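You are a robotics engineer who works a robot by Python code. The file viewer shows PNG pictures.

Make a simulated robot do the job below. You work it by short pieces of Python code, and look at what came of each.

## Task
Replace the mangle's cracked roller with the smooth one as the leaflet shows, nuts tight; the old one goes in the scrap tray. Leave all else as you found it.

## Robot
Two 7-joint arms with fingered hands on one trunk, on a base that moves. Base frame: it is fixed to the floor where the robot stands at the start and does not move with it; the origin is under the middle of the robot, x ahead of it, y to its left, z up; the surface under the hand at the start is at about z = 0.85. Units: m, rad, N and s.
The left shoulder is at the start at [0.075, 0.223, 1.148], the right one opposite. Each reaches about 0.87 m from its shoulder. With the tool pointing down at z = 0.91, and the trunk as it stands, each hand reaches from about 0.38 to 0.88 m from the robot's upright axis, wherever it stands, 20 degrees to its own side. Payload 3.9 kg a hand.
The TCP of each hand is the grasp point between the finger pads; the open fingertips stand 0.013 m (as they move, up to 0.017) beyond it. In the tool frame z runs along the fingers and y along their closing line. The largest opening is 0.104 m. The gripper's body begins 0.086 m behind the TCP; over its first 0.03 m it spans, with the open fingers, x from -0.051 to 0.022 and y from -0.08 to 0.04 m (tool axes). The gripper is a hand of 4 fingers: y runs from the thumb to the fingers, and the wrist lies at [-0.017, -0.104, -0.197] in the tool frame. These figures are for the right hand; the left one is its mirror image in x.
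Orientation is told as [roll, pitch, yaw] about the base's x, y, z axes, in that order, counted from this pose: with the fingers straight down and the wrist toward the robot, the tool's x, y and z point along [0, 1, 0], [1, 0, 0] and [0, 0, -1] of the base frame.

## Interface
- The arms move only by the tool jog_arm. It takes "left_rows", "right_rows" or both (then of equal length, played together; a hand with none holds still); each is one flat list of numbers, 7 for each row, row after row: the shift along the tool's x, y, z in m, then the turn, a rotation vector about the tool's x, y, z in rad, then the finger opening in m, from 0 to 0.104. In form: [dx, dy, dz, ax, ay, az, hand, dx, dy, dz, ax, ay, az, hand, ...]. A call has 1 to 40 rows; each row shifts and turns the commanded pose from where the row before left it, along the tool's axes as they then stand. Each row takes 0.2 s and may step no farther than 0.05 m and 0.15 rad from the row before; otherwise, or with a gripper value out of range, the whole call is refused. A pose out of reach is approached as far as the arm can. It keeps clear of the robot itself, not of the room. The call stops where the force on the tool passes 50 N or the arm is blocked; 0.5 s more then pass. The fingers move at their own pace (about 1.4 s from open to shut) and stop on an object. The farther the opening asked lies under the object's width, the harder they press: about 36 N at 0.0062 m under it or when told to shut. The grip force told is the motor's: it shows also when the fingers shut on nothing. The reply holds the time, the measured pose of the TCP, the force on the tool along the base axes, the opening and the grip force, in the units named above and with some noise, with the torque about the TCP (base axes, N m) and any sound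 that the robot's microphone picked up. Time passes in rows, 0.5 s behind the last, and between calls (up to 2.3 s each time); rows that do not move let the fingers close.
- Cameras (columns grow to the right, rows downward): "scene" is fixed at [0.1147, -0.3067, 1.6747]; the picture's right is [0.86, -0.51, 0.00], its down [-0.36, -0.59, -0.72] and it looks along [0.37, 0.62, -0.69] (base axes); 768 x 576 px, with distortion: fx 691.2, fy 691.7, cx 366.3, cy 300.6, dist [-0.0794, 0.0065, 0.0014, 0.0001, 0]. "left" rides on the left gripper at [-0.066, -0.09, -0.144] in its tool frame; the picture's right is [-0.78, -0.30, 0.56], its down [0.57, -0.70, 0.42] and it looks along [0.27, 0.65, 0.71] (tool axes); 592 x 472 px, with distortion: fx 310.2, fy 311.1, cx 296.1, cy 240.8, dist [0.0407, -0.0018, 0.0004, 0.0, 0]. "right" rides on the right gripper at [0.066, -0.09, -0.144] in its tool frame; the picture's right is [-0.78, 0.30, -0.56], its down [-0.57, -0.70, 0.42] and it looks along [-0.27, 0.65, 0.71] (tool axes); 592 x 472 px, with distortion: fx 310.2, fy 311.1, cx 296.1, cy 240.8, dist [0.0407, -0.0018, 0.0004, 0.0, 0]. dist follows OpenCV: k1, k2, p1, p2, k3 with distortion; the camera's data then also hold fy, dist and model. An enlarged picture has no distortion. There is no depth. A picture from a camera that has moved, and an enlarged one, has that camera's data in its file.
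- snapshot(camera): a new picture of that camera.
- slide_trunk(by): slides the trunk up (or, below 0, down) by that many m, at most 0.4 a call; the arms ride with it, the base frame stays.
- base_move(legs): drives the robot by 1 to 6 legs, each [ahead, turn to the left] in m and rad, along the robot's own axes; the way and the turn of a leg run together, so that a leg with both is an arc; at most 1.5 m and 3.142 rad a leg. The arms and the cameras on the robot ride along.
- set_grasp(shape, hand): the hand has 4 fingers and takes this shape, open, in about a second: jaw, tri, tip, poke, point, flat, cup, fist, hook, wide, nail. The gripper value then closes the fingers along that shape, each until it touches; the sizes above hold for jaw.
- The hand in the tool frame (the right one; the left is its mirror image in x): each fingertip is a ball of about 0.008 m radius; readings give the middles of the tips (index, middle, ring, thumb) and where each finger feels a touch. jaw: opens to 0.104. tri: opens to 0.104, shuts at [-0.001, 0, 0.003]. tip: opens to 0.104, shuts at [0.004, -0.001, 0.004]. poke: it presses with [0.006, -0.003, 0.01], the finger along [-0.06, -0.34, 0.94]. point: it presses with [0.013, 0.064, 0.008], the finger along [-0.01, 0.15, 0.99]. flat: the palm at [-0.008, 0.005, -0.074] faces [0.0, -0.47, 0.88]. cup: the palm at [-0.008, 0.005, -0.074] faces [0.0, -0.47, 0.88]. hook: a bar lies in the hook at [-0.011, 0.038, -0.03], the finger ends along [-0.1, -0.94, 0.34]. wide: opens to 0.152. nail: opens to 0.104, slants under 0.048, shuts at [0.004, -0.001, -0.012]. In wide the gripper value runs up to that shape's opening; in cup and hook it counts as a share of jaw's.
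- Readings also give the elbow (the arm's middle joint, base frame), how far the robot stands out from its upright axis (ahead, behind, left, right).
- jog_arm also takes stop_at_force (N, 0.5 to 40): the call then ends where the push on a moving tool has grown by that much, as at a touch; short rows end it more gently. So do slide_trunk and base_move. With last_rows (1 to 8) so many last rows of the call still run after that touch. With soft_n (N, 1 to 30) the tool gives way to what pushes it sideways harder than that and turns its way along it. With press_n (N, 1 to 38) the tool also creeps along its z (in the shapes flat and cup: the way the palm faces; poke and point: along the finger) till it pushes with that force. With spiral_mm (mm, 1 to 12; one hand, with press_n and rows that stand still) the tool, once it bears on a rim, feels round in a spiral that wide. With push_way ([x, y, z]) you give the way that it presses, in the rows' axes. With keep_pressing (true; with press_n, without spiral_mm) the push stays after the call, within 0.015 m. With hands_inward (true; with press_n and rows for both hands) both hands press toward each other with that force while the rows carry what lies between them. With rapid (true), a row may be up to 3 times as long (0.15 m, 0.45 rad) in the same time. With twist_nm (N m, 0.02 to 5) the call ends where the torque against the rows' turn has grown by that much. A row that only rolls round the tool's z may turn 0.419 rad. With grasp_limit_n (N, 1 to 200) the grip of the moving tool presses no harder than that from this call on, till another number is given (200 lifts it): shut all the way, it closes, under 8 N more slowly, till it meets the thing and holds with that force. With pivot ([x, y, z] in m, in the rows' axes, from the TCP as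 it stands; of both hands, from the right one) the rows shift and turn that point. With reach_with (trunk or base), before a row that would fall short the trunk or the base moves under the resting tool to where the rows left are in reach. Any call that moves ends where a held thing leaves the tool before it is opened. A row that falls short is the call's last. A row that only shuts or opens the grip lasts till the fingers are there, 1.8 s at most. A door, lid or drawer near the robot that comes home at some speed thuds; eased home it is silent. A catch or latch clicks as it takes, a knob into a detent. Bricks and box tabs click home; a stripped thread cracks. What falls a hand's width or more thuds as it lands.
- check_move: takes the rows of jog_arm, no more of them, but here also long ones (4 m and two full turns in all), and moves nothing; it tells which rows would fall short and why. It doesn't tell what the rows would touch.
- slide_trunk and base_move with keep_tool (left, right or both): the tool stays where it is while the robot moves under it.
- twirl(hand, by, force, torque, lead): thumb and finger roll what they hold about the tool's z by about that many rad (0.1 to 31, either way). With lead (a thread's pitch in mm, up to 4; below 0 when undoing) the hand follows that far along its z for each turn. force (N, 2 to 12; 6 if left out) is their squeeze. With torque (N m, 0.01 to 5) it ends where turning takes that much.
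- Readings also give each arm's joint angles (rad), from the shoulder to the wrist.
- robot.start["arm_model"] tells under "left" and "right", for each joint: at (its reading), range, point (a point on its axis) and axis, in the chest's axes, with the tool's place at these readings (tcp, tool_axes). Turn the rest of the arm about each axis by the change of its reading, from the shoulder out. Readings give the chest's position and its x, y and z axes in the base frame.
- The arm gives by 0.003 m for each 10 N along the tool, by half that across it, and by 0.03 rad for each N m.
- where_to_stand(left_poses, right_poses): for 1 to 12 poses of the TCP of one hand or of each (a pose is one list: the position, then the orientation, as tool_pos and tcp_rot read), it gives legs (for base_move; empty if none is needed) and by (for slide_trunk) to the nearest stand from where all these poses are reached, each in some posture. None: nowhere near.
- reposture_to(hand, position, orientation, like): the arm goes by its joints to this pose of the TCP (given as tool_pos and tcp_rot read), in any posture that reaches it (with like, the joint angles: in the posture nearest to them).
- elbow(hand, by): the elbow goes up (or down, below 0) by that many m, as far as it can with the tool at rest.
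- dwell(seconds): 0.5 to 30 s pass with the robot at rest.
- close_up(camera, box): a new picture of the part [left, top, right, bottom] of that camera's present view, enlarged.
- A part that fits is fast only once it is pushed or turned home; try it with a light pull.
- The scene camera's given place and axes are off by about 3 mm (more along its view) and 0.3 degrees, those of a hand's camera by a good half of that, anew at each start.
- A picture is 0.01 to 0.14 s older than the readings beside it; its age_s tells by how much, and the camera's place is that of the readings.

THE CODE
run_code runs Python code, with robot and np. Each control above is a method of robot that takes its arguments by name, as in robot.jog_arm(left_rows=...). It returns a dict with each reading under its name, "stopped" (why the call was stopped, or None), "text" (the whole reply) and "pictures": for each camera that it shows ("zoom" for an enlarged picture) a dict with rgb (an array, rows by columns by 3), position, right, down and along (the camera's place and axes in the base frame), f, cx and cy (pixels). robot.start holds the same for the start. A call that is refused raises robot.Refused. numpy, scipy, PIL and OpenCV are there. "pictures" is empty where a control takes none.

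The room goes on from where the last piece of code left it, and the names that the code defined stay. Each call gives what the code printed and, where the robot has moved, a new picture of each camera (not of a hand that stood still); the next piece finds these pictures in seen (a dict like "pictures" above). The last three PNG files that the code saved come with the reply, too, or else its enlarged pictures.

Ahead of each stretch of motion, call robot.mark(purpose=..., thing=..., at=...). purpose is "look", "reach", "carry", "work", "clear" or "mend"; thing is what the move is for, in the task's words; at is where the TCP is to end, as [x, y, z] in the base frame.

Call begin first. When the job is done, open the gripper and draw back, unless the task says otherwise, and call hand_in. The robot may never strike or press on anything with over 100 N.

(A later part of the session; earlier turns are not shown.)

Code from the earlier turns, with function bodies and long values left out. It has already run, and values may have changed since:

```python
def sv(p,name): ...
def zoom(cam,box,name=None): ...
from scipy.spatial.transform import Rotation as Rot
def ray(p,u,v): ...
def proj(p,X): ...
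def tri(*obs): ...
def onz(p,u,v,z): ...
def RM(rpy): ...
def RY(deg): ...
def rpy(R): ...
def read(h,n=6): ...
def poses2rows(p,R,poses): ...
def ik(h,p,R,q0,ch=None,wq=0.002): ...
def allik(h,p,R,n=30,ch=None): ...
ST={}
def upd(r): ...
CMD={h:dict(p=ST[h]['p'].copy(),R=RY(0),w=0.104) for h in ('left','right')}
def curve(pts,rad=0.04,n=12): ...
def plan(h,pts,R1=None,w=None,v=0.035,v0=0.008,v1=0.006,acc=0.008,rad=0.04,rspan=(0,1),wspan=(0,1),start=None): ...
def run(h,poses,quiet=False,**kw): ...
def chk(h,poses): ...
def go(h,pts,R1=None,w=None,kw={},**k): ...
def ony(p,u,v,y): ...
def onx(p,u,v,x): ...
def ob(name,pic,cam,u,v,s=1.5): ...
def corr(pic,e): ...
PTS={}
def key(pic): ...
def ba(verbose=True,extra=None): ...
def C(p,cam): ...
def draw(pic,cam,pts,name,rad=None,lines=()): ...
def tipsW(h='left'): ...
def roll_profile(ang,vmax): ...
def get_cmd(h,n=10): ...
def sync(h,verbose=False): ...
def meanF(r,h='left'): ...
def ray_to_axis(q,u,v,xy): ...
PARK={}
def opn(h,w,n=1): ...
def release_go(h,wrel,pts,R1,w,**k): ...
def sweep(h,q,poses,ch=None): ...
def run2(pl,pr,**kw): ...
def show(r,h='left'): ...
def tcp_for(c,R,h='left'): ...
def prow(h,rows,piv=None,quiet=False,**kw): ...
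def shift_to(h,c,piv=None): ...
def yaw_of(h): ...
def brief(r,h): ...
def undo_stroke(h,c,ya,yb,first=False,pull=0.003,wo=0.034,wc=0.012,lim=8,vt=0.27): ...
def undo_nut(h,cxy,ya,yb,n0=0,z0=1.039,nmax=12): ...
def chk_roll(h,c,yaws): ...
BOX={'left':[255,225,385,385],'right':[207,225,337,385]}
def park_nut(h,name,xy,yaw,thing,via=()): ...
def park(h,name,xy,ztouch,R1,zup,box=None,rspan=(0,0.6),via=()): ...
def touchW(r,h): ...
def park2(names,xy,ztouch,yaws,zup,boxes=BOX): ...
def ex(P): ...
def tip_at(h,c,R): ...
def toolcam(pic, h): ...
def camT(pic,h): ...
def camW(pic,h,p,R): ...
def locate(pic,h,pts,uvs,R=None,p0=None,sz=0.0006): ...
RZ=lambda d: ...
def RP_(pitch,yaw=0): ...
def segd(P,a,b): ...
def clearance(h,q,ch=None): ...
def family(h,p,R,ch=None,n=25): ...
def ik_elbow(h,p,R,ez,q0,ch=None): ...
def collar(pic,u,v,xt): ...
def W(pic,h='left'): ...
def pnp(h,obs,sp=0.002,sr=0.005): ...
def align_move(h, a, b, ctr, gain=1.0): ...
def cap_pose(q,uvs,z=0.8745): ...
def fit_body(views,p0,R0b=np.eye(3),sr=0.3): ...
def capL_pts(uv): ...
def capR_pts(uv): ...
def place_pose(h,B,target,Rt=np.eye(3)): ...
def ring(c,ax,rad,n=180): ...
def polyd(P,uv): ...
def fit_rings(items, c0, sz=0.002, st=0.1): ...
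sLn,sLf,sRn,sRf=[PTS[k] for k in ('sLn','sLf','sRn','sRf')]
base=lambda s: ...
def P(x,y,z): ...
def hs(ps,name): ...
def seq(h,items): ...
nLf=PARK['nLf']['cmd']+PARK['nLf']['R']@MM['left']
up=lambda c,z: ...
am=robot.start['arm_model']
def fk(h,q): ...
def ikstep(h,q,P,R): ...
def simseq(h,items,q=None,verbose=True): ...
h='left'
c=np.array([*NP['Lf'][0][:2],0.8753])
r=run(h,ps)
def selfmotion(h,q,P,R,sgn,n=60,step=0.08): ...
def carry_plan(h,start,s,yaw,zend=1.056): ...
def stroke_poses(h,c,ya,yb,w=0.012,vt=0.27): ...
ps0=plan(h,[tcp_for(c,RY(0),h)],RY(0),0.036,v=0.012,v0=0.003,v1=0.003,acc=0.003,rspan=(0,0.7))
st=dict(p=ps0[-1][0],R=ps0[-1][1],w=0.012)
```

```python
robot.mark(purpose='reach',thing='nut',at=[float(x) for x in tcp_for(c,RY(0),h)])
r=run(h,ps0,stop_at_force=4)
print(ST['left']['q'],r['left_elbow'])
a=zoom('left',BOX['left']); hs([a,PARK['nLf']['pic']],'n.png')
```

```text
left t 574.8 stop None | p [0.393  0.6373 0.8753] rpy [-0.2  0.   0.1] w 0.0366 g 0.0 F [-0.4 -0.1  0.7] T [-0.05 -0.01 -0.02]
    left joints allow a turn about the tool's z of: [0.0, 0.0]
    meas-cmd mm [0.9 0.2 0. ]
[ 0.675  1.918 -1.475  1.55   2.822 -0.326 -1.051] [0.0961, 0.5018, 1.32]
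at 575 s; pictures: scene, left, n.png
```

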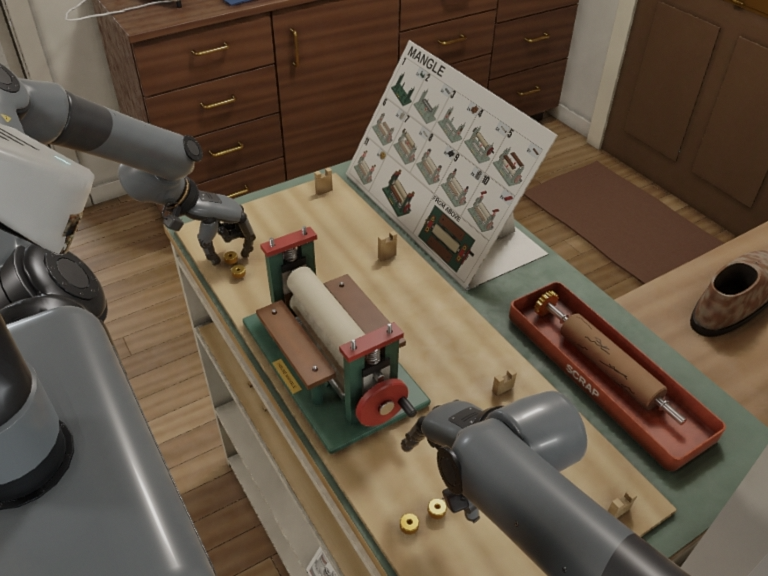

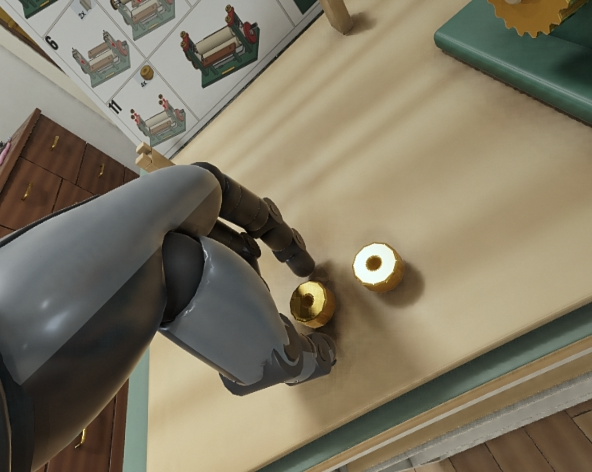

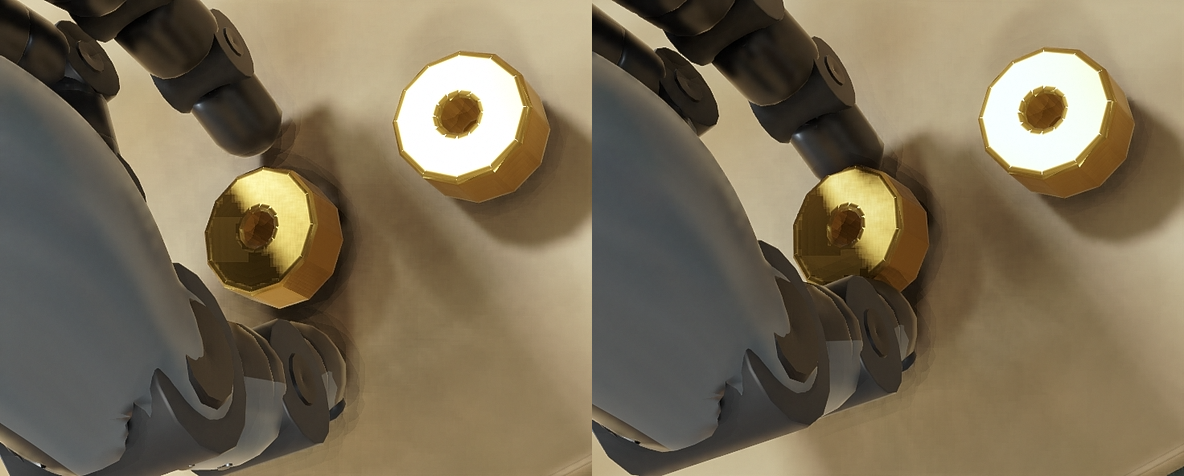

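```python
robot.mark(purpose='carry',thing='nut',at=[float(x) for x in tcp_for(up(sLf,1.042),RY(0),h)])
r=run(h,[(CMD[h]['p']+CMD[h]['R']@np.array([-0.0005,0,0]),CMD[h]['R'].copy(),0.036)][:0]+opn(h,0.012,2),grasp_limit_n=8)
a=zoom('left',BOX['left']); hs([a,PARK['nLf']['pic']],'n.png')
for y0,y1 in ((90,-90),(45,-135),(20,-160)):
    print(y0,y1); ys=np.linspace(y0,y1,7)
    simseq('left',[(up(nLf,0.96),0),(up(sLf,1.085),y0)]+[(up(sLf,1.04),y) for y in list(ys)+[y0]])
```

```text
left t 576.3 stop None | p [0.3929 0.637  0.8752] rpy [-0.2  0.   0.1] w 0.0229 g 7.9 F [0.6 0.5 0.1] T [0.02 0.01 0.03]
    left_mean force: [0.02, -0.05, 0.03] | left_touch: [[-0.0068, 0.0119, 0.0025], -, -, [-0.0019, -0.0121, 0.0019]] | left joints allow a turn about the tool's z of: [0.0, 0.0]
    meas-cmd mm [ 0.8 -0.1 -0.1]
90 -90
   [0.391 0.632 0.96 ] 0 q [ 0.67  2.12 -1.35  1.71  2.63 -0.41 -0.81] err 0.0000 travel 1.03 max 0.08 elbow [0.06 0.49 1.37] wrist [0.29 0.65 1.16]
   [0.458 0.449 1.085] 90 q [-0.26  2.55  0.01  2.2   1.69 -1.19  2.31] err 0.0000 travel 14.76 max 1.90 elbow [0.14 0.39 1.47] wrist [0.44 0.35 1.28]
   [0.458 0.449 1.04 ] 90 q [-0.43  2.55  0.06  2.19  1.6  -1.12  2.41] err 0.0000 travel 0.48 max 0.09 elbow [0.16 0.39 1.46] wrist [0.44 0.35 1.24]
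   [0.458 0.449 1.04 ] 60 q [-0.17  2.55 -0.31  2.35  1.22 -0.77  2.15] err 0.0000 travel 1.77 max 0.07 elbow [0.12 0.39 1.47] wrist [0.39 0.37 1.24]
   [0.458 0.449 1.04 ] 30 q [-0.01  2.54 -0.63  2.34  0.83 -0.35  1.9 ] err 0.0000 travel 1.59 max 0.08 elbow [0.1  0.4  1.47] wrist [0.36 0.42 1.24]
   [0.458 0.449 1.04 ] 0 q [ 0.03  2.48 -0.78  2.18  0.55  0.1   1.63] err 0.0000 travel 1.40 max 0.08 elbow [0.09 0.42 1.46] wrist [0.35 0.47 1.24]
   [0.458 0.449 1.04 ] -30 q [-0.13  2.41 -0.68  1.94  0.37  0.55  1.37] err 0.0000 travel 1.46 max 0.08 elbow [0.11 0.43 1.44] wrist [0.38 0.52 1.24]
   [0.458 0.449 1.04 ] -60 q [-0.47  2.32 -0.34  1.62  0.16  0.96  1.16] err 0.0000 travel 1.91 max 0.08 elbow [0.14 0.45 1.41] wrist [0.42 0.55 1.24]
   [0.458 0.449 1.04 ] -90 q [-0.89  2.41  0.01  1.34  0.09  1.33  0.82] err 0.0000 travel 1.93 max 0.08 elbow [0.19 0.44 1.39] wrist [0.48 0.55 1.24]
   [0.458 0.449 1.04 ] 90 q [-0.43  2.57  0.05  2.19  1.61 -1.11  2.41] err 0.0000 travel 10.14 max 0.09 elbow [0.17 0.39 1.46] wrist [0.44 0.35 1.24]
45 -135
   [0.391 0.632 0.96 ] 0 q [ 0.67  2.12 -1.35  1.71  2.63 -0.41 -0.81] err 0.0000 travel 1.03 max 0.08 elbow [0.06 0.49 1.37] wrist [0.29 0.65 1.16]
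   [0.458 0.449 1.085] 45 q [ 0.12  2.56 -0.52  2.38  1.27 -0.63  1.78] err 0.0000 travel 11.49 max 1.53 elbow [0.08 0.39 1.48] wrist [0.37 0.39 1.28]
   [0.458 0.449 1.04 ] 45 q [-0.08  2.56 -0.48  2.36  1.02 -0.56  2.03] err 0.0000 travel 0.84 max 0.13 elbow [0.11 0.4  1.47] wrist [0.37 0.39 1.24]
   [0.458 0.449 1.04 ] 15 q [ 0.01  2.53 -0.73  2.27  0.6  -0.11  1.84] err 0.0000 travel 1.52 max 0.08 elbow [0.09 0.41 1.47] wrist [0.35 0.44 1.24]
   [0.458 0.449 1.04 ] -15 q [-0.01  2.43 -0.77  2.06  0.41  0.32  1.54] err 0.0000 travel 1.36 max 0.07 elbow [0.09 0.43 1.45] wrist [0.36 0.5  1.24]
   [0.458 0.449 1.04 ] -45 q [-0.24  2.32 -0.55  1.78  0.21  0.76  1.31] err 0.0000 travel 1.70 max 0.07 elbow [0.12 0.45 1.42] wrist [0.4  0.54 1.24]
   [0.458 0.449 1.04 ] -75 q [-0.71  2.31 -0.09  1.46  0.07  1.16  1.04] err 0.0000 travel 2.14 max 0.09 elbow [0.16 0.45 1.39] wrist [0.45 0.55 1.24]
   [0.458 0.449 1.04 ] -105 q [-1.02  2.47  0.12  1.22  0.03  1.48  0.65] err 0.0000 travel 1.69 max 0.07 elbow [0.21 0.43 1.38] wrist [0.5  0.54 1.24]
   [0.458 0.449 1.04 ] -135 q [-1.15  2.57  0.27  1.06 -0.19  1.69  0.29] err 0.0021 travel 1.32 max 0.06 elbow [0.24 0.41 1.37] wrist [0.55 0.51 1.24]
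   [0.458 0.449 1.04 ] 45 q [-0.09  2.57 -0.48  2.36  1.02 -0.55  2.03] err 0.0000 travel 11.24 max 0.25 elbow [0.11 0.39 1.47] wrist [0.37 0.39 1.24]
20 -160
   [0.391 0.632 0.96 ] 0 q [ 0.67  2.12 -1.35  1.71  2.63 -0.41 -0.81] err 0.0000 travel 1.03 max 0.08 elbow [0.06 0.49 1.37] wrist [0.29 0.65 1.16]
   [0.458 0.449 1.085] 20 q [ 0.21  2.57 -0.68  2.36  1.32 -0.31  1.28] err 0.0001 travel 8.32 max 1.05 elbow [0.06 0.4  1.47] wrist [0.35 0.43 1.28]
   [0.458 0.449 1.04 ] 20 q [ 0.03  2.52 -0.7   2.3   0.73 -0.21  1.8 ] err 0.0000 travel 1.51 max 0.30 elbow [0.09 0.41 1.47] wrist [0.35 0.43 1.24]
   [0.458 0.449 1.04 ] -10 q [-0.02  2.47 -0.76  2.12  0.53  0.25  1.51] err 0.0000 travel 1.33 max 0.08 elbow [0.09 0.42 1.45] wrist [0.36 0.49 1.24]
   [0.458 0.449 1.04 ] -40 q [-0.24  2.39 -0.59  1.84  0.34  0.69  1.28] err 0.0000 travel 1.60 max 0.08 elbow [0.12 0.44 1.43] wrist [0.39 0.53 1.24]
   [0.458 0.449 1.04 ] -70 q [-0.63  2.35 -0.21  1.53  0.16  1.09  1.04] err 0.0000 travel 1.96 max 0.08 elbow [0.16 0.45 1.4 ] wrist [0.44 0.55 1.24]
   [0.458 0.449 1.04 ] -100 q [-0.97  2.47  0.05  1.26  0.08  1.43  0.69] err 0.0000 travel 1.77 max 0.07 elbow [0.2  0.43 1.38] wrist [0.5  0.55 1.24]
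   [0.458 0.449 1.04 ] -130 q [-1.14  2.56  0.23  1.08 -0.13  1.66  0.34] err 0.0000 travel 1.41 max 0.06 elbow [0.24 0.41 1.37] wrist [0.54 0.51 1.24]
   [0.458 0.449 1.04 ] -160 q [-1.15  2.57  0.4   1.04 -0.47  1.76  0.01] err 0.0144 travel 1.01 max 0.06 elbow [0.24 0.41 1.37] wrist [0.56 0.47 1.25]
   [0.458 0.449 1.04 ] 20 q [-0.03  2.57 -0.7   2.28  0.57 -0.15  1.98] err 0.0001 travel 10.68 max 0.25 elbow [0.1  0.4  1.47] wrist [0.35 0.43 1.24]
at 576 s; pictures: scene, left, n.png
```

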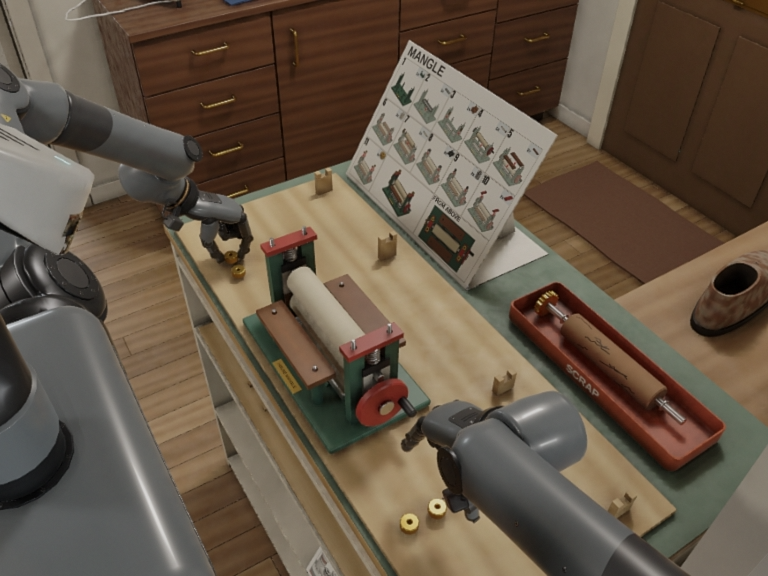

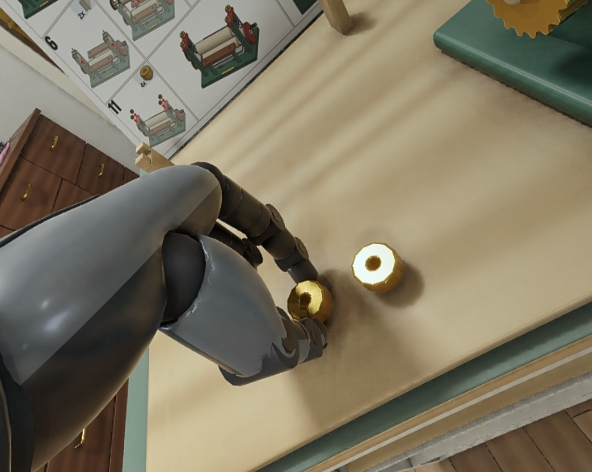

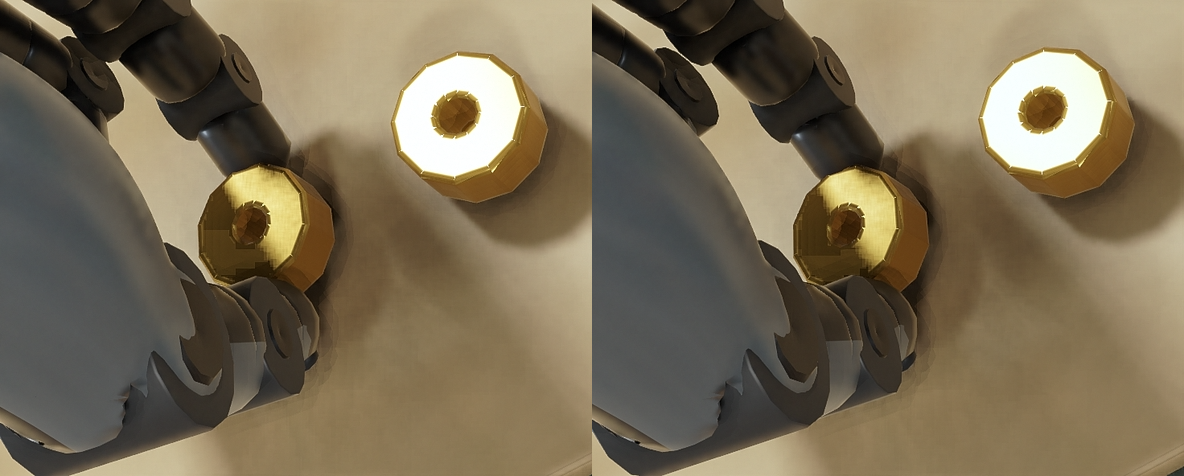

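```python
for ya,yb in ((0,-180),(-10,-180),(-20,-190),(-20,-200),(-30,-210),(-15,-175),(90,-90)):
    ps1=carry_plan(h,CMD[h],sLf,ya); ps2=stroke_poses(h,up(sLf,1.042),ya,yb,vt=0.33); ps3=stroke_poses(h,up(sLf,1.042),yb,ya,vt=0.40)
    al=ps1+ps2+ps3
    print(ya,yb,len(ps1),len(ps2),len(ps3),end=' ')
    t=robot.check_move(left_rows=poses2rows(CMD[h]['p'],CMD[h]['R'],al[:40]))['text']; print(t.split('\nleft finger')[0][:260])
```

```text
0 -180 17 12 10 every row is in reach
-10 -180 17 11 10 every row is in reach
-20 -190 17 11 10 every row is in reach
-20 -200 17 12 10 every row is in reach
-30 -210 17 12 10 left hand would fall short: row 29 (row 29: joint 6, 7 at its end (1 is at the shoulder); short by 0.002 m and 0.105 rad; another posture of the arm reaches the last pose; with reach_with the robot looks for a place from which the rows are in reach)
-15 -175 17 11 9 every row is in reach
90 -90 20 12 10 every row is in reach
at 579 s; pictures: scene
```

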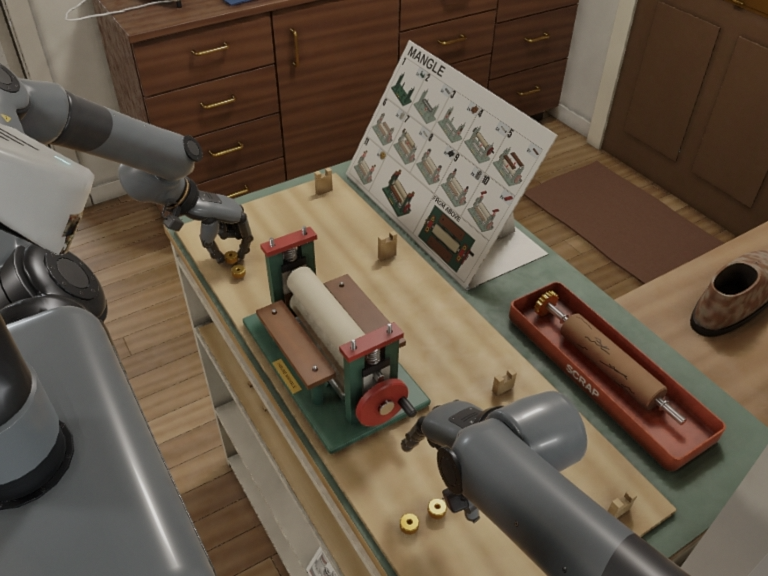

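```python
robot.mark(purpose='carry',thing='nut',at=[float(x) for x in tcp_for(up(sLf,1.042),RY(-15),h)])
r=run(h,carry_plan(h,CMD[h],sLf,-15))
print(ST['left']['q'],r['left_elbow'])
a=zoom('left',BOX['left'],'n.png'); sa=zoom('scene',[270,190,350,260],'sa.png')
```

```text
left t 582.8 stop None | p [0.4621 0.453  1.0558] rpy [ -0.1  -0.2 -14.9] w 0.0229 g 7.7 F [-0.1 -0.4 -0.3] T [0. 0. 0.]
    left_touch: [[-0.0072, 0.0124, 0.0032], -, -, [-0.0018, -0.0118, 0.0027]] | left joints allow a turn about the tool's z of: [3.142, -0.175]
    meas-cmd mm [ 1.7  0.2 -0.2]
[ 0.501  2.276 -0.829  2.166  2.199 -0.428 -0.218] [0.0529, 0.4578, 1.4116]
at 583 s; pictures: scene, left, n.png, sa.png
```

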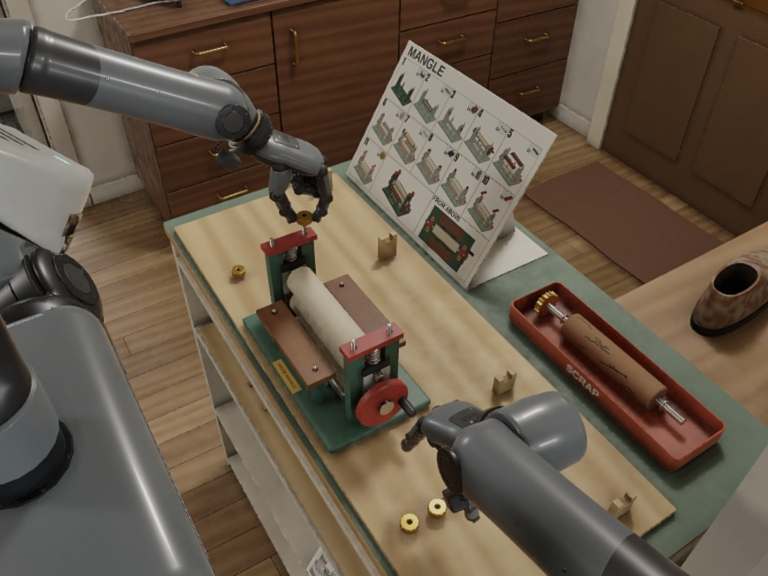

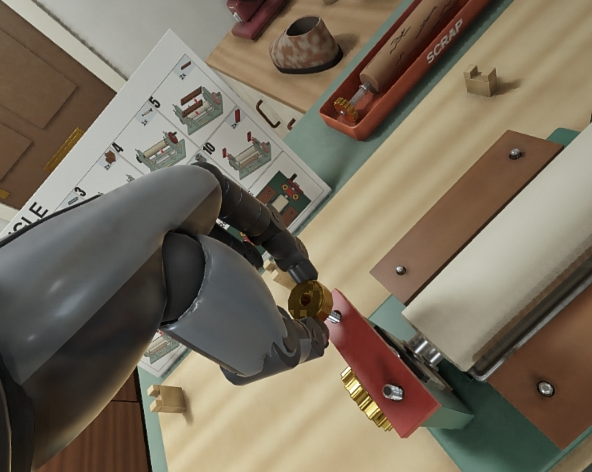

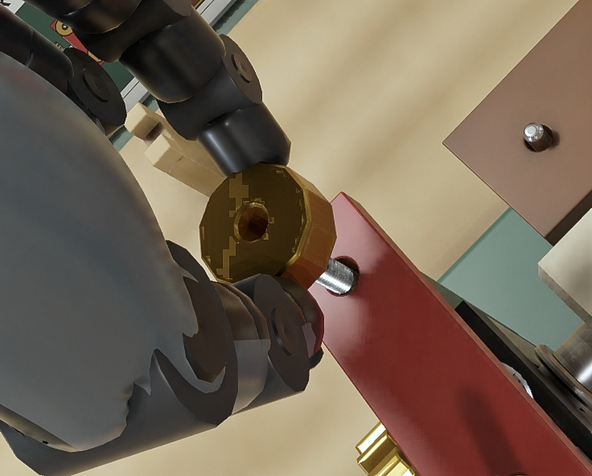

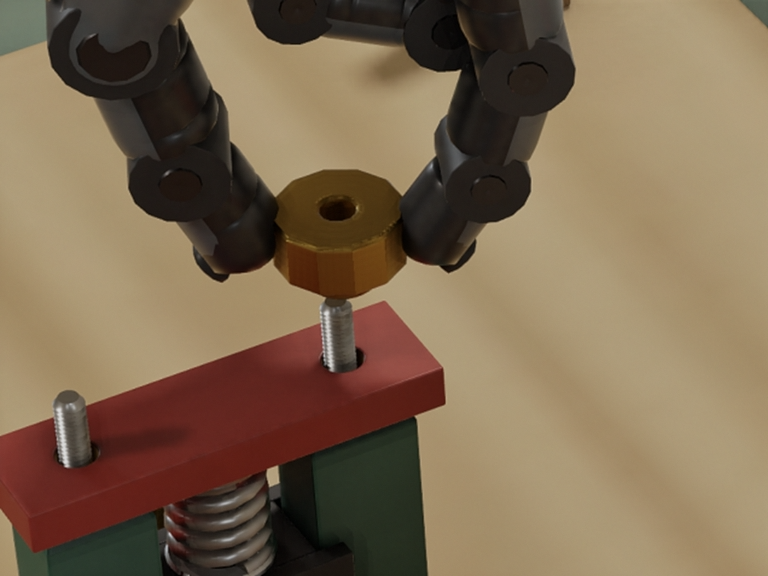

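```python
b=zoom('left',[355,355,435,425],'b.png')
bt=lambda s:np.array([s[0],s[1],1.023])
print(proj(C(sa,'scene'),[sLf,sLn]))
print(proj(W(a,'left'),[bt(sLf),PTS['pinLf']]),proj(W(b,'left'),[sLn,bt(sLn)]))
```

```text
[[335.1881 301.0725]
 [ 69.5296 396.6372]]
[[343.0695 276.7643]
 [530.7704 128.771 ]] [[238.9357 233.9377]
 [305.9837 250.7067]]
at 585 s; pictures: b.png
```

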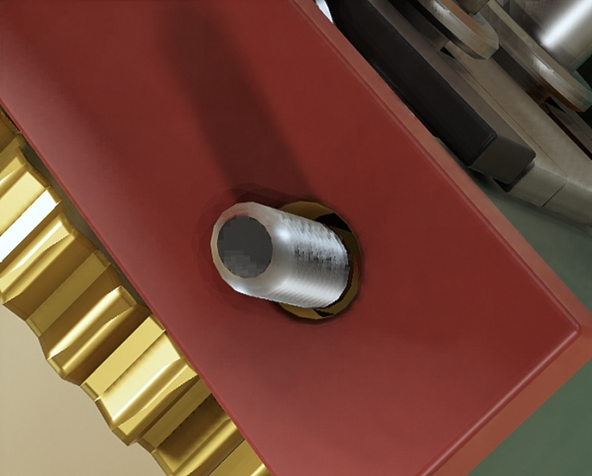

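```python
pL,RL=pnp('left',[(b,sLn,(244,246)),(a,bt(sLf),(345,278)),(a,PTS['pinLf'],(534,131))])
X,e=tri((C(sa,'scene'),337,208),(camW(a,'left',pL,RL),251,221)); print(X,e,(X-sLf)*1000)
print('hand only',(onz(camW(a,'left',pL,RL),251,221,pL[2]+0.0028)-sLf)*1000,'scene only',(onz(C(sa,'scene'),337,208,pL[2]+0.0028)-sLf)*1000)
print('in tool',(RL.T@(X-pL)*1000).round(1))
```

```text
pnp d mm [ 0.9  0.1 -0.5] deg [-0.02 -0.1   0.18] res [ 0.1 -0.2 -0.1  0.8 -0.2 -0.3]
[0.4598 0.4485 1.0586] [0.0004, 0.0004] [ 1.789  -0.7122 21.2992]
hand only [ 2.4563 -0.5273 20.9877] scene only [ 1.5564 -0.6458 20.9877]
in tool [-4.5 -0.2 -3.1]
at 585 s; pictures: none, as the robot has not moved
```

```python
def lower_nut(h,dxy,zend=1.0395,f=2.0):
    p1=CMD[h]['p']+np.array([dxy[0],dxy[1],-0.0015]); R=CMD[h]['R'].copy(); w=CMD[h]['w']
    zs=np.arange(p1[2]-0.001,zend-1e-6,-0.0015)
    ps=[(p1,R,w)]+[(np.array([p1[0],p1[1],z]),R,w) for z in zs]
    r=run(h,ps,stop_at_force=f)
    if r['stopped']: sync(h,True)
    return r
r=lower_nut('left',(-0.0018,0.0007))
a=zoom('left',BOX['left'],'n.png'); sa=zoom('scene',[270,190,350,260],'sa.png')
```

```text
left t 589.6 stop None | p [0.458  0.4534 1.0418] rpy [  0.1  -0.3 -14.9] w 0.023 g 7.9 F [ 0.4 -0.4  1.6] T [-0.02 -0.01  0.  ]
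    left_touch: [[-0.0065, 0.0113, 0.0034], -, -, [-0.0017, -0.0117, 0.0022]] | left joints allow a turn about the tool's z of: [3.142, 0.0]
    meas-cmd mm [-0.6 -0.1  1.8]
at 590 s; pictures: scene, left, n.png, sa.png
```

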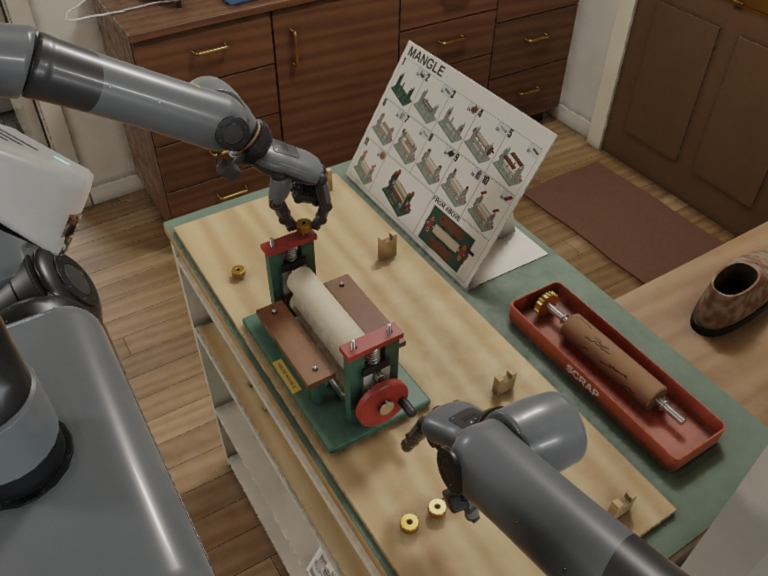

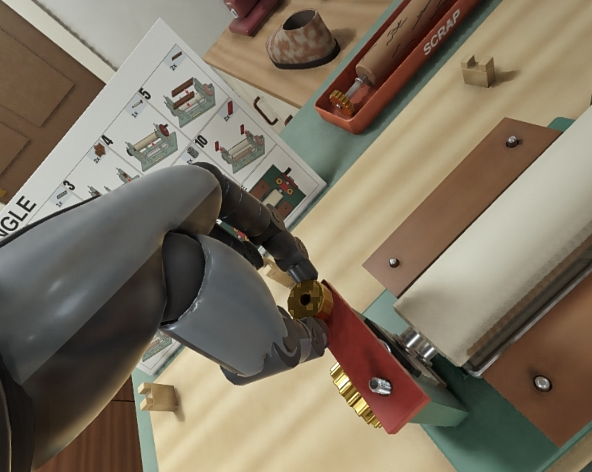

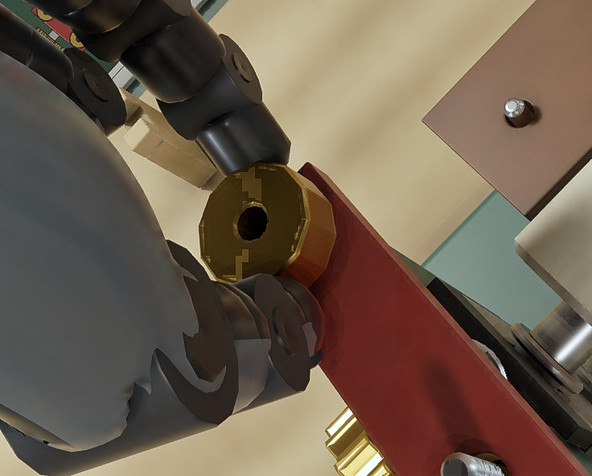

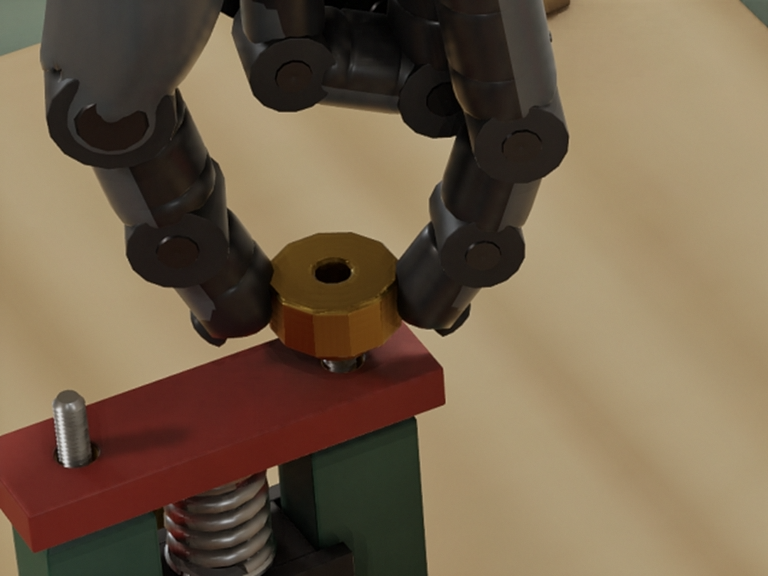

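```python
PN={'left':np.array([-0.0043,-0.0004,0]),'right':np.array([0.0043,-0.0004,0])}
def nut_z(pic,uv,s):
    o,d=ray(C(pic,'scene'),*uv); t=((np.array(s[:2])-o[:2])@d[:2])/(d[:2]@d[:2]); X=o+t*d; return X[2].round(4),round(float(np.linalg.norm(X[:2]-s[:2])),4)
print(nut_z(sa,(333,271),sLf))
def do_stroke(h,c,ya,yb,first=False,push=0.0,lim=8,twist=0.15,wo=0.034,wc=0.012,vt=0.27):
    piv=PN[h]; rows=[]
    if not first:
        d=np.array(shift_to(h,c,piv)); back=np.radians(((yaw_of(h)-ya)%360)-360)
        pr=roll_profile(back,0.38)
        rows+=[[0,0,0,0,0,0,wo],list(d)+[0,0,0,wo]]+[[0,0,0,0,0,a,wo] for a in pr]+[[0,0,0,0,0,0,wc]]
        if push: rows+=[[0,0,push,0,0,0,wc]]
    rows+=[[0,0,0.001*a/(2*np.pi),0,0,a,wc] for a in roll_profile(np.radians(ya-yb),vt)]+[[0,0,0,0,0,0,wc]]*2
    flat=[float(x) for row in rows for x in row]
    t=robot.check_move(**{h+'_rows':flat},pivot=[float(x) for x in piv])['text']
    if 'every row is in reach' not in t: print(t); raise RuntimeError('reach')
    r=prow(h,rows,piv,quiet=True,grasp_limit_n=lim,twist_nm=twist); brief(r,h); return r
cN=CMD[h]['p']+CMD[h]['R']@PN[h]; print(cN)
robot.mark(purpose='work',thing='nut',at=[float(x) for x in CMD[h]['p']])
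r=do_stroke(h,cN,-15,-185,first=True)
print(ST['left']['q'])
a=zoom('left',BOX['left'],'n.png'); sa=zoom('scene',[270,190,350,260],'sa.png')
```

```text
(np.float64(1.0442), 0.0)
[0.4571 0.4494 1.04  ]
t 593.1 None F [ 1.91 -0.93  1.48] T [ 0.02 -0.02  0.02] w 0.023 pinch [0.4598 0.4491 1.041 ] yaw 175.0 [[-0.0075, 0.0111, 0.0033], None, None, [-0.0009, -0.0117, 0.0039]] []
[ 1.295  1.506 -1.36   1.667  1.963 -2.012 -2.773]
at 594 s; pictures: scene, left, n.png, sa.png
```

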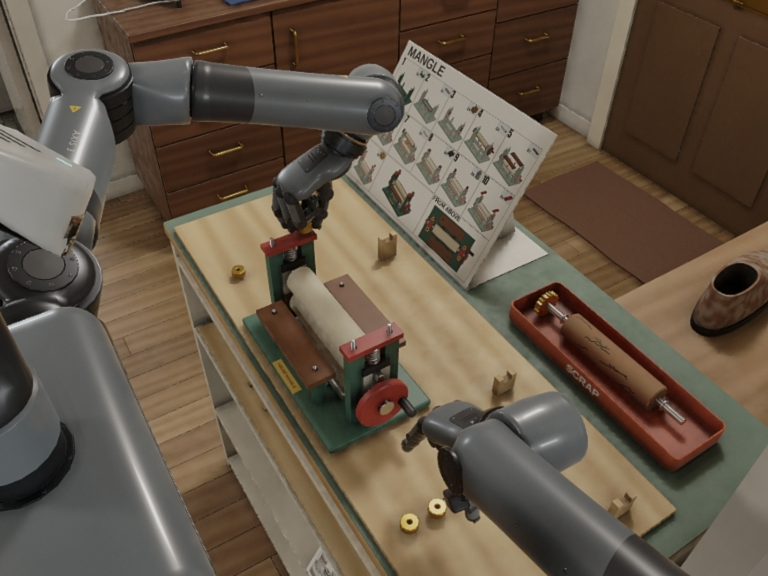

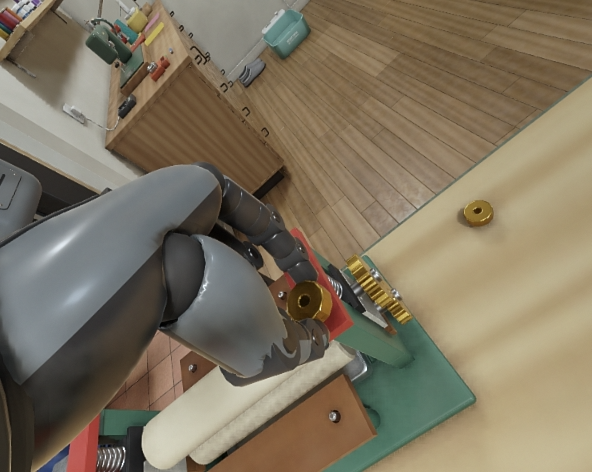

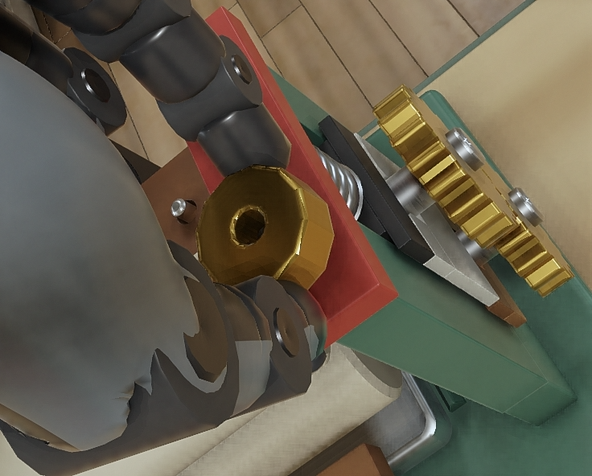

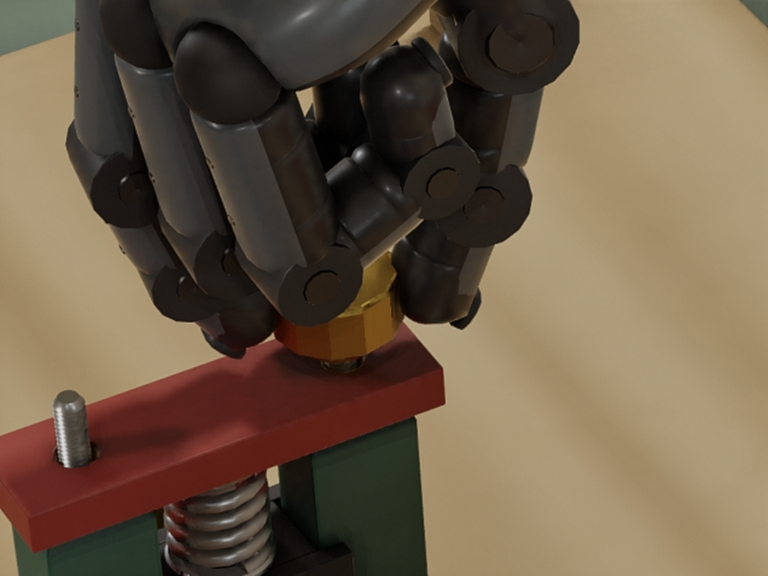

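```python
cxy=np.array([0.4573,0.4493]); turns=170/360
SA0=sa
for k in range(2):
    r=do_stroke(h,[*cxy,1.0410-0.001*turns],-15,-180,push=0.0006)
    turns+=165/360
    if r['stopped']: break
    cxy+=np.clip(meanF(r,h)[:2]*0.00003,-0.0002,0.0002)
print(turns,cxy)
a=zoom('left',BOX['left'],'n.png'); sa=zoom('scene',[270,190,350,260]); hs([SA0,sa],'sa.png')
```

```text
t 603.3 None F [ 1.06 -0.68  0.86] T [0.02 0.01 0.06] w 0.0194 pinch [0.4598 0.4489 1.0408] yaw -180.0 [[-0.0079, 0.0113, 0.0039], None, None, [-0.0014, -0.0122, 0.0037]] []
t 611.0 None F [ 0.17 -1.3  -0.13] T [0.   0.01 0.03] w 0.0245 pinch [0.4599 0.4492 1.0409] yaw 180.0 [[-0.0068, 0.0113, 0.0043], None, None, [-0.0023, -0.0116, 0.0022]] []
1.3888888888888888 [0.4573 0.4492]
at 612 s; pictures: scene, left, n.png, sa.png
```

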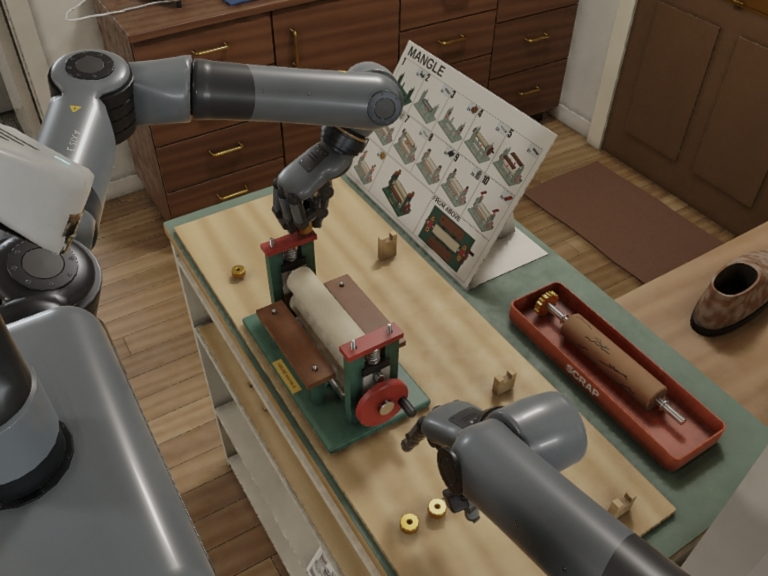

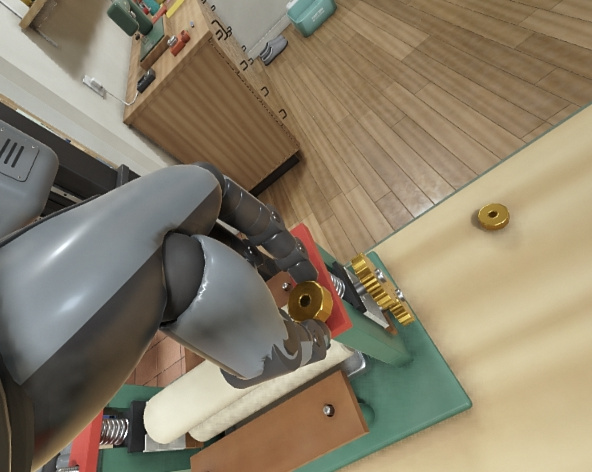

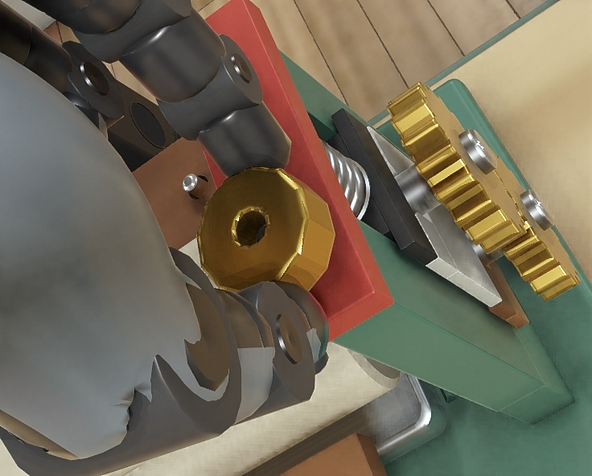

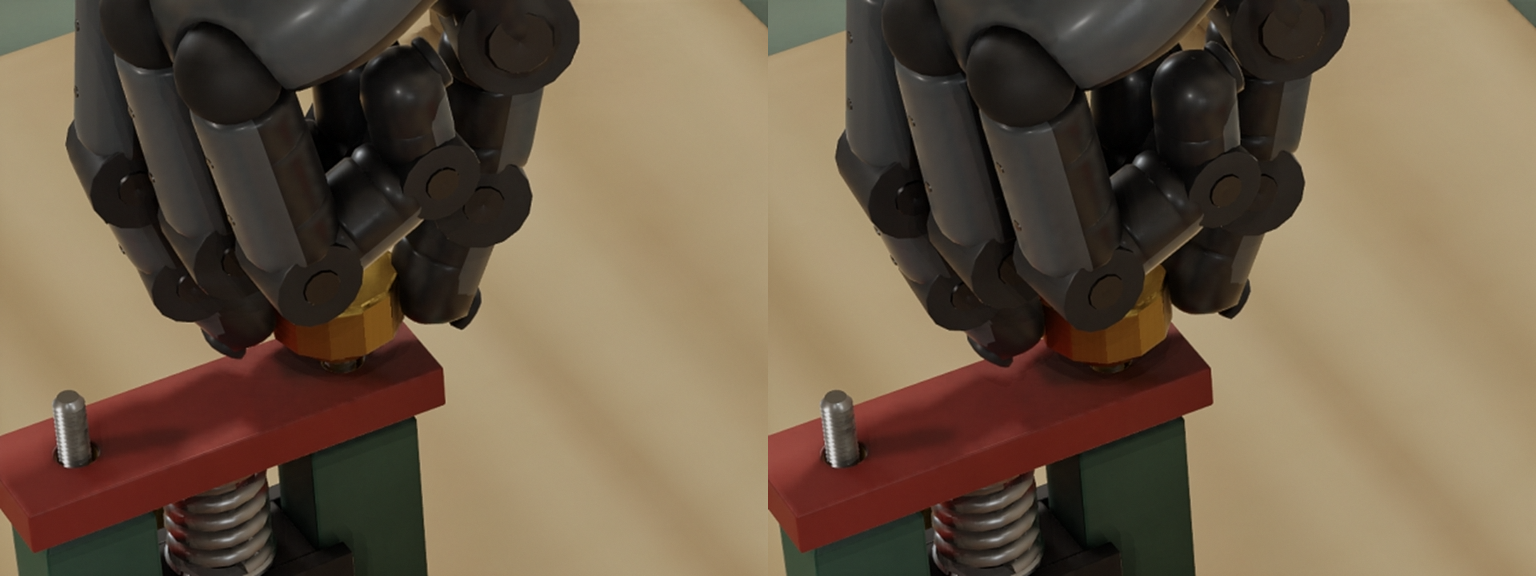

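```python
for k in range(5):
    r=do_stroke(h,[*cxy,1.0410-0.001*turns],-15,-180)
    turns+=165/360
    if r['stopped']: break
    cxy+=np.clip(meanF(r,h)[:2]*0.00003,-0.0002,0.0002)
print(turns,cxy)
a=zoom('left',BOX['left'],'n.png'); sa=zoom('scene',[270,190,350,260]); hs([SA0,sa],'sa.png')
```

```text
t 621.0 None F [ 1.56 -0.01  0.05] T [-0.02 -0.04  0.03] w 0.0215 pinch [0.4599 0.4485 1.04  ] yaw -180.0 [[-0.0065, 0.0119, 0.004], None, None, [-0.0011, -0.0127, 0.0025]] []
t 628.5 None F [ 1.01 -2.16  0.16] T [-0.04 -0.02  0.  ] w 0.0228 pinch [0.4588 0.4488 1.0405] yaw 180.0 [[-0.0086, 0.0124, 0.0033], None, None, [-0.0008, -0.0114, 0.0015]] []
t 636.5 None F [ 1.18 -1.49  0.03] T [ 0.   -0.02  0.02] w 0.0215 pinch [0.4589 0.449  1.0409] yaw -180.0 [[-0.0071, 0.0111, 0.0043], None, None, [-0.0005, -0.0117, 0.0022]] []
t 643.9 None F [ 0.45 -0.88 -0.14] T [-0.01 -0.01  0.02] w 0.0231 pinch [0.4588 0.4489 1.0407] yaw 180.0 [[-0.0065, 0.0129, 0.0035], None, None, [-0.0024, -0.0136, 0.0024]] []
t 651.6 None F [ 0.75 -1.23 -0.19] T [0.   0.01 0.03] w 0.0206 pinch [0.4582 0.448  1.0417] yaw 180.0 [[-0.0069, 0.011, 0.0041], None, None, [-0.0012, -0.0126, 0.003]] []
3.680555555555556 [0.4575 0.4491]
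at 652 s; pictures: scene, left, n.png, sa.png
```

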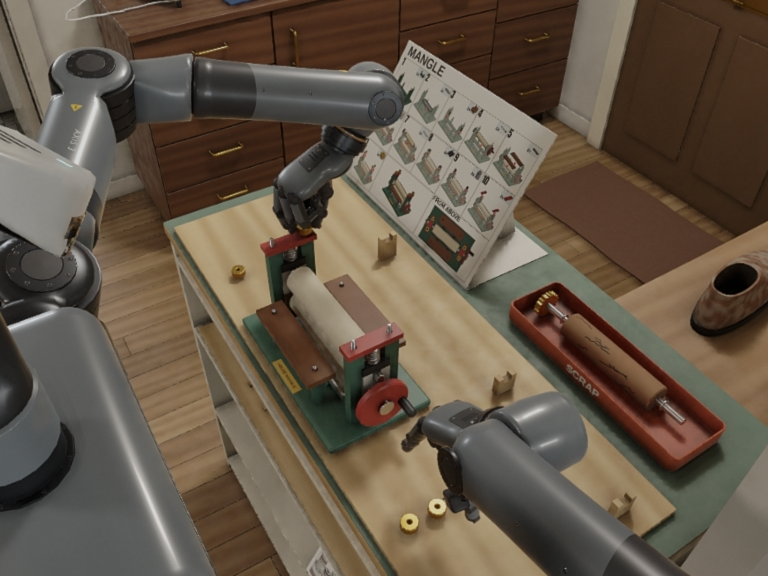

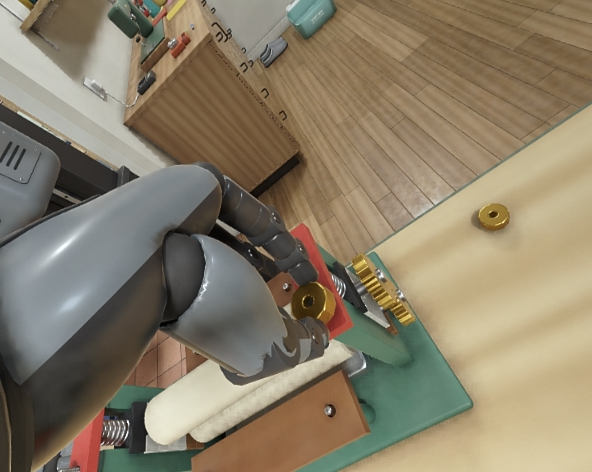

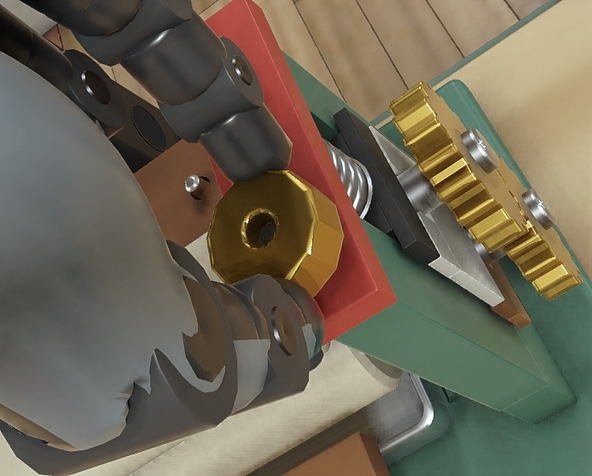

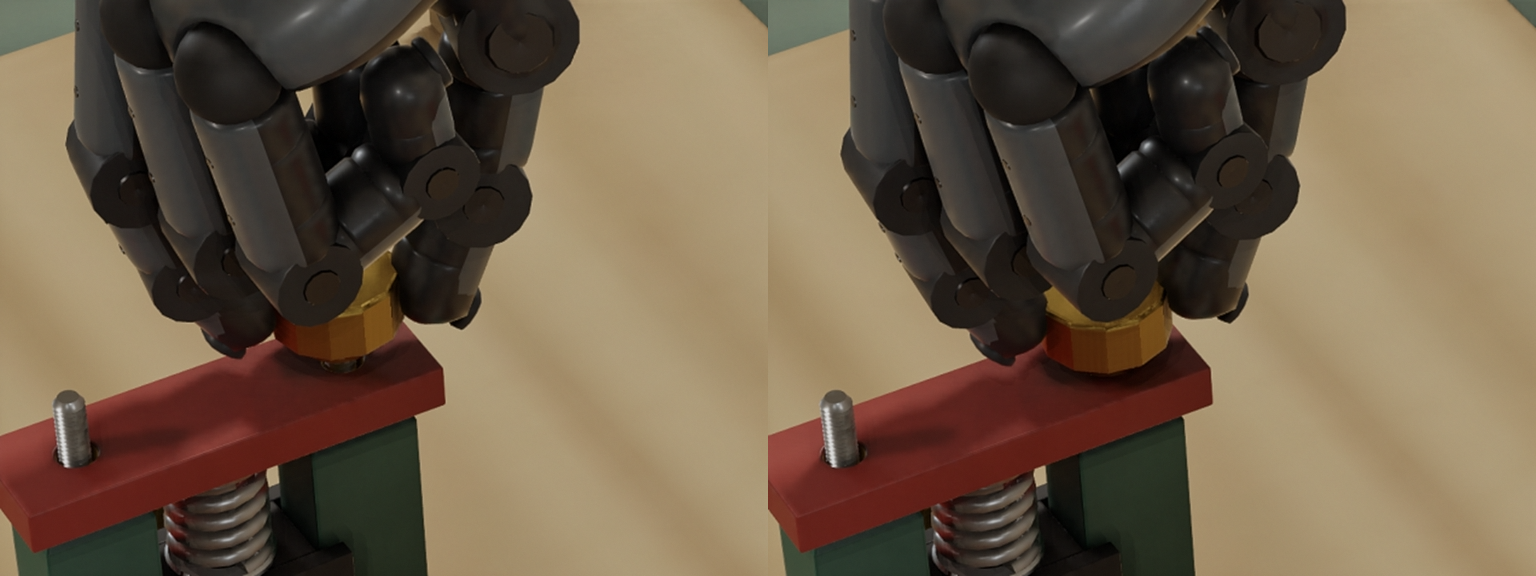

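```python
print(CMD[h]['p'],np.degrees(rpy(CMD[h]['R'])),ST[h]['p'],np.degrees(rpy(ST[h]['R'])))
sync(h,True); print(CMD[h]['p']+CMD[h]['R']@PN[h]); print(r['text'])
```

```text
[0.4571 0.4448 1.0373] [  0.   0. 180.] [0.4569 0.444  1.0417] [  0.      -0.1719 179.7942]
cmd [0.4569 0.445  1.041 ] [ -0.  -0. 180.] rms 0.00024
[0.4573 0.4493 1.041 ]
time: 651.6
left_tool_pos: [0.4569, 0.444, 1.0417]
left_tcp_rot: [0.0, -0.003, 3.138]
left_wrist_force: [1.9, -1.8, 0.3]
left_mean force: [0.75, -1.23, -0.19]
left_wrist_torque: [0.0, 0.01, 0.03]
left_gripper_width: 0.0206
left_grasp_force: 7.6
left_shape: tip
left_fingertips: [[-0.0074, 0.0174, 0.0041], [0.0106, -0.0021, -0.0573], [0.0304, -0.0033, -0.0639], [0.0001, -0.0183, 0.0029]]
left_touch: [[-0.0069, 0.011, 0.0041], -, -, [-0.0012, -0.0126, 0.003]]
left_joint angles: [1.325, 1.503, -1.393, 1.632, 2.012, -2.0, -2.716]
left_elbow: [0.2202, 0.472, 1.3035]
right_tool_pos: [0.4275, 0.0348, 0.9447]
right_tcp_rot: [0.002, -0.003, 1.569]
right_wrist_force: [-0.8, 0.3, -0.1]
right_mean force: [0.07, -0.3, 0.24]
right_wrist_torque: [0.0, 0.02, 0.0]
right_gripper_width: 0.096
right_grasp_force: 0.0
right_shape: tip
right_fingertips: [[0.0123, 0.0579, 0.0034], [-0.011, -0.0042, -0.0459], [-0.03, -0.0066, -0.0537], [-0.0007, -0.0609, 0.0013]]
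right_joint angles: [1.442, 0.977, -1.635, 2.178, 1.501, -0.565, -0.117]
right_elbow: [0.3328, -0.3804, 1.2716]
left joints allow a turn about the tool's z of: [0.349, -2.793]
trunk travel left (down, up): [-0.693, 0.247]
robot x, y, heading: [-0.0007, 0.0009, -0.003]
stands out: [0.62, 0.235, 0.545, 0.452]
chest position: [0.0013, -0.0002, 1.2402]
chest axes: [[1.0, -0.0001, -0.0004], [0.0001, 1.0, 0.0003], [0.0004, -0.0003, 1.0]]
at 655 s; pictures: scene
```

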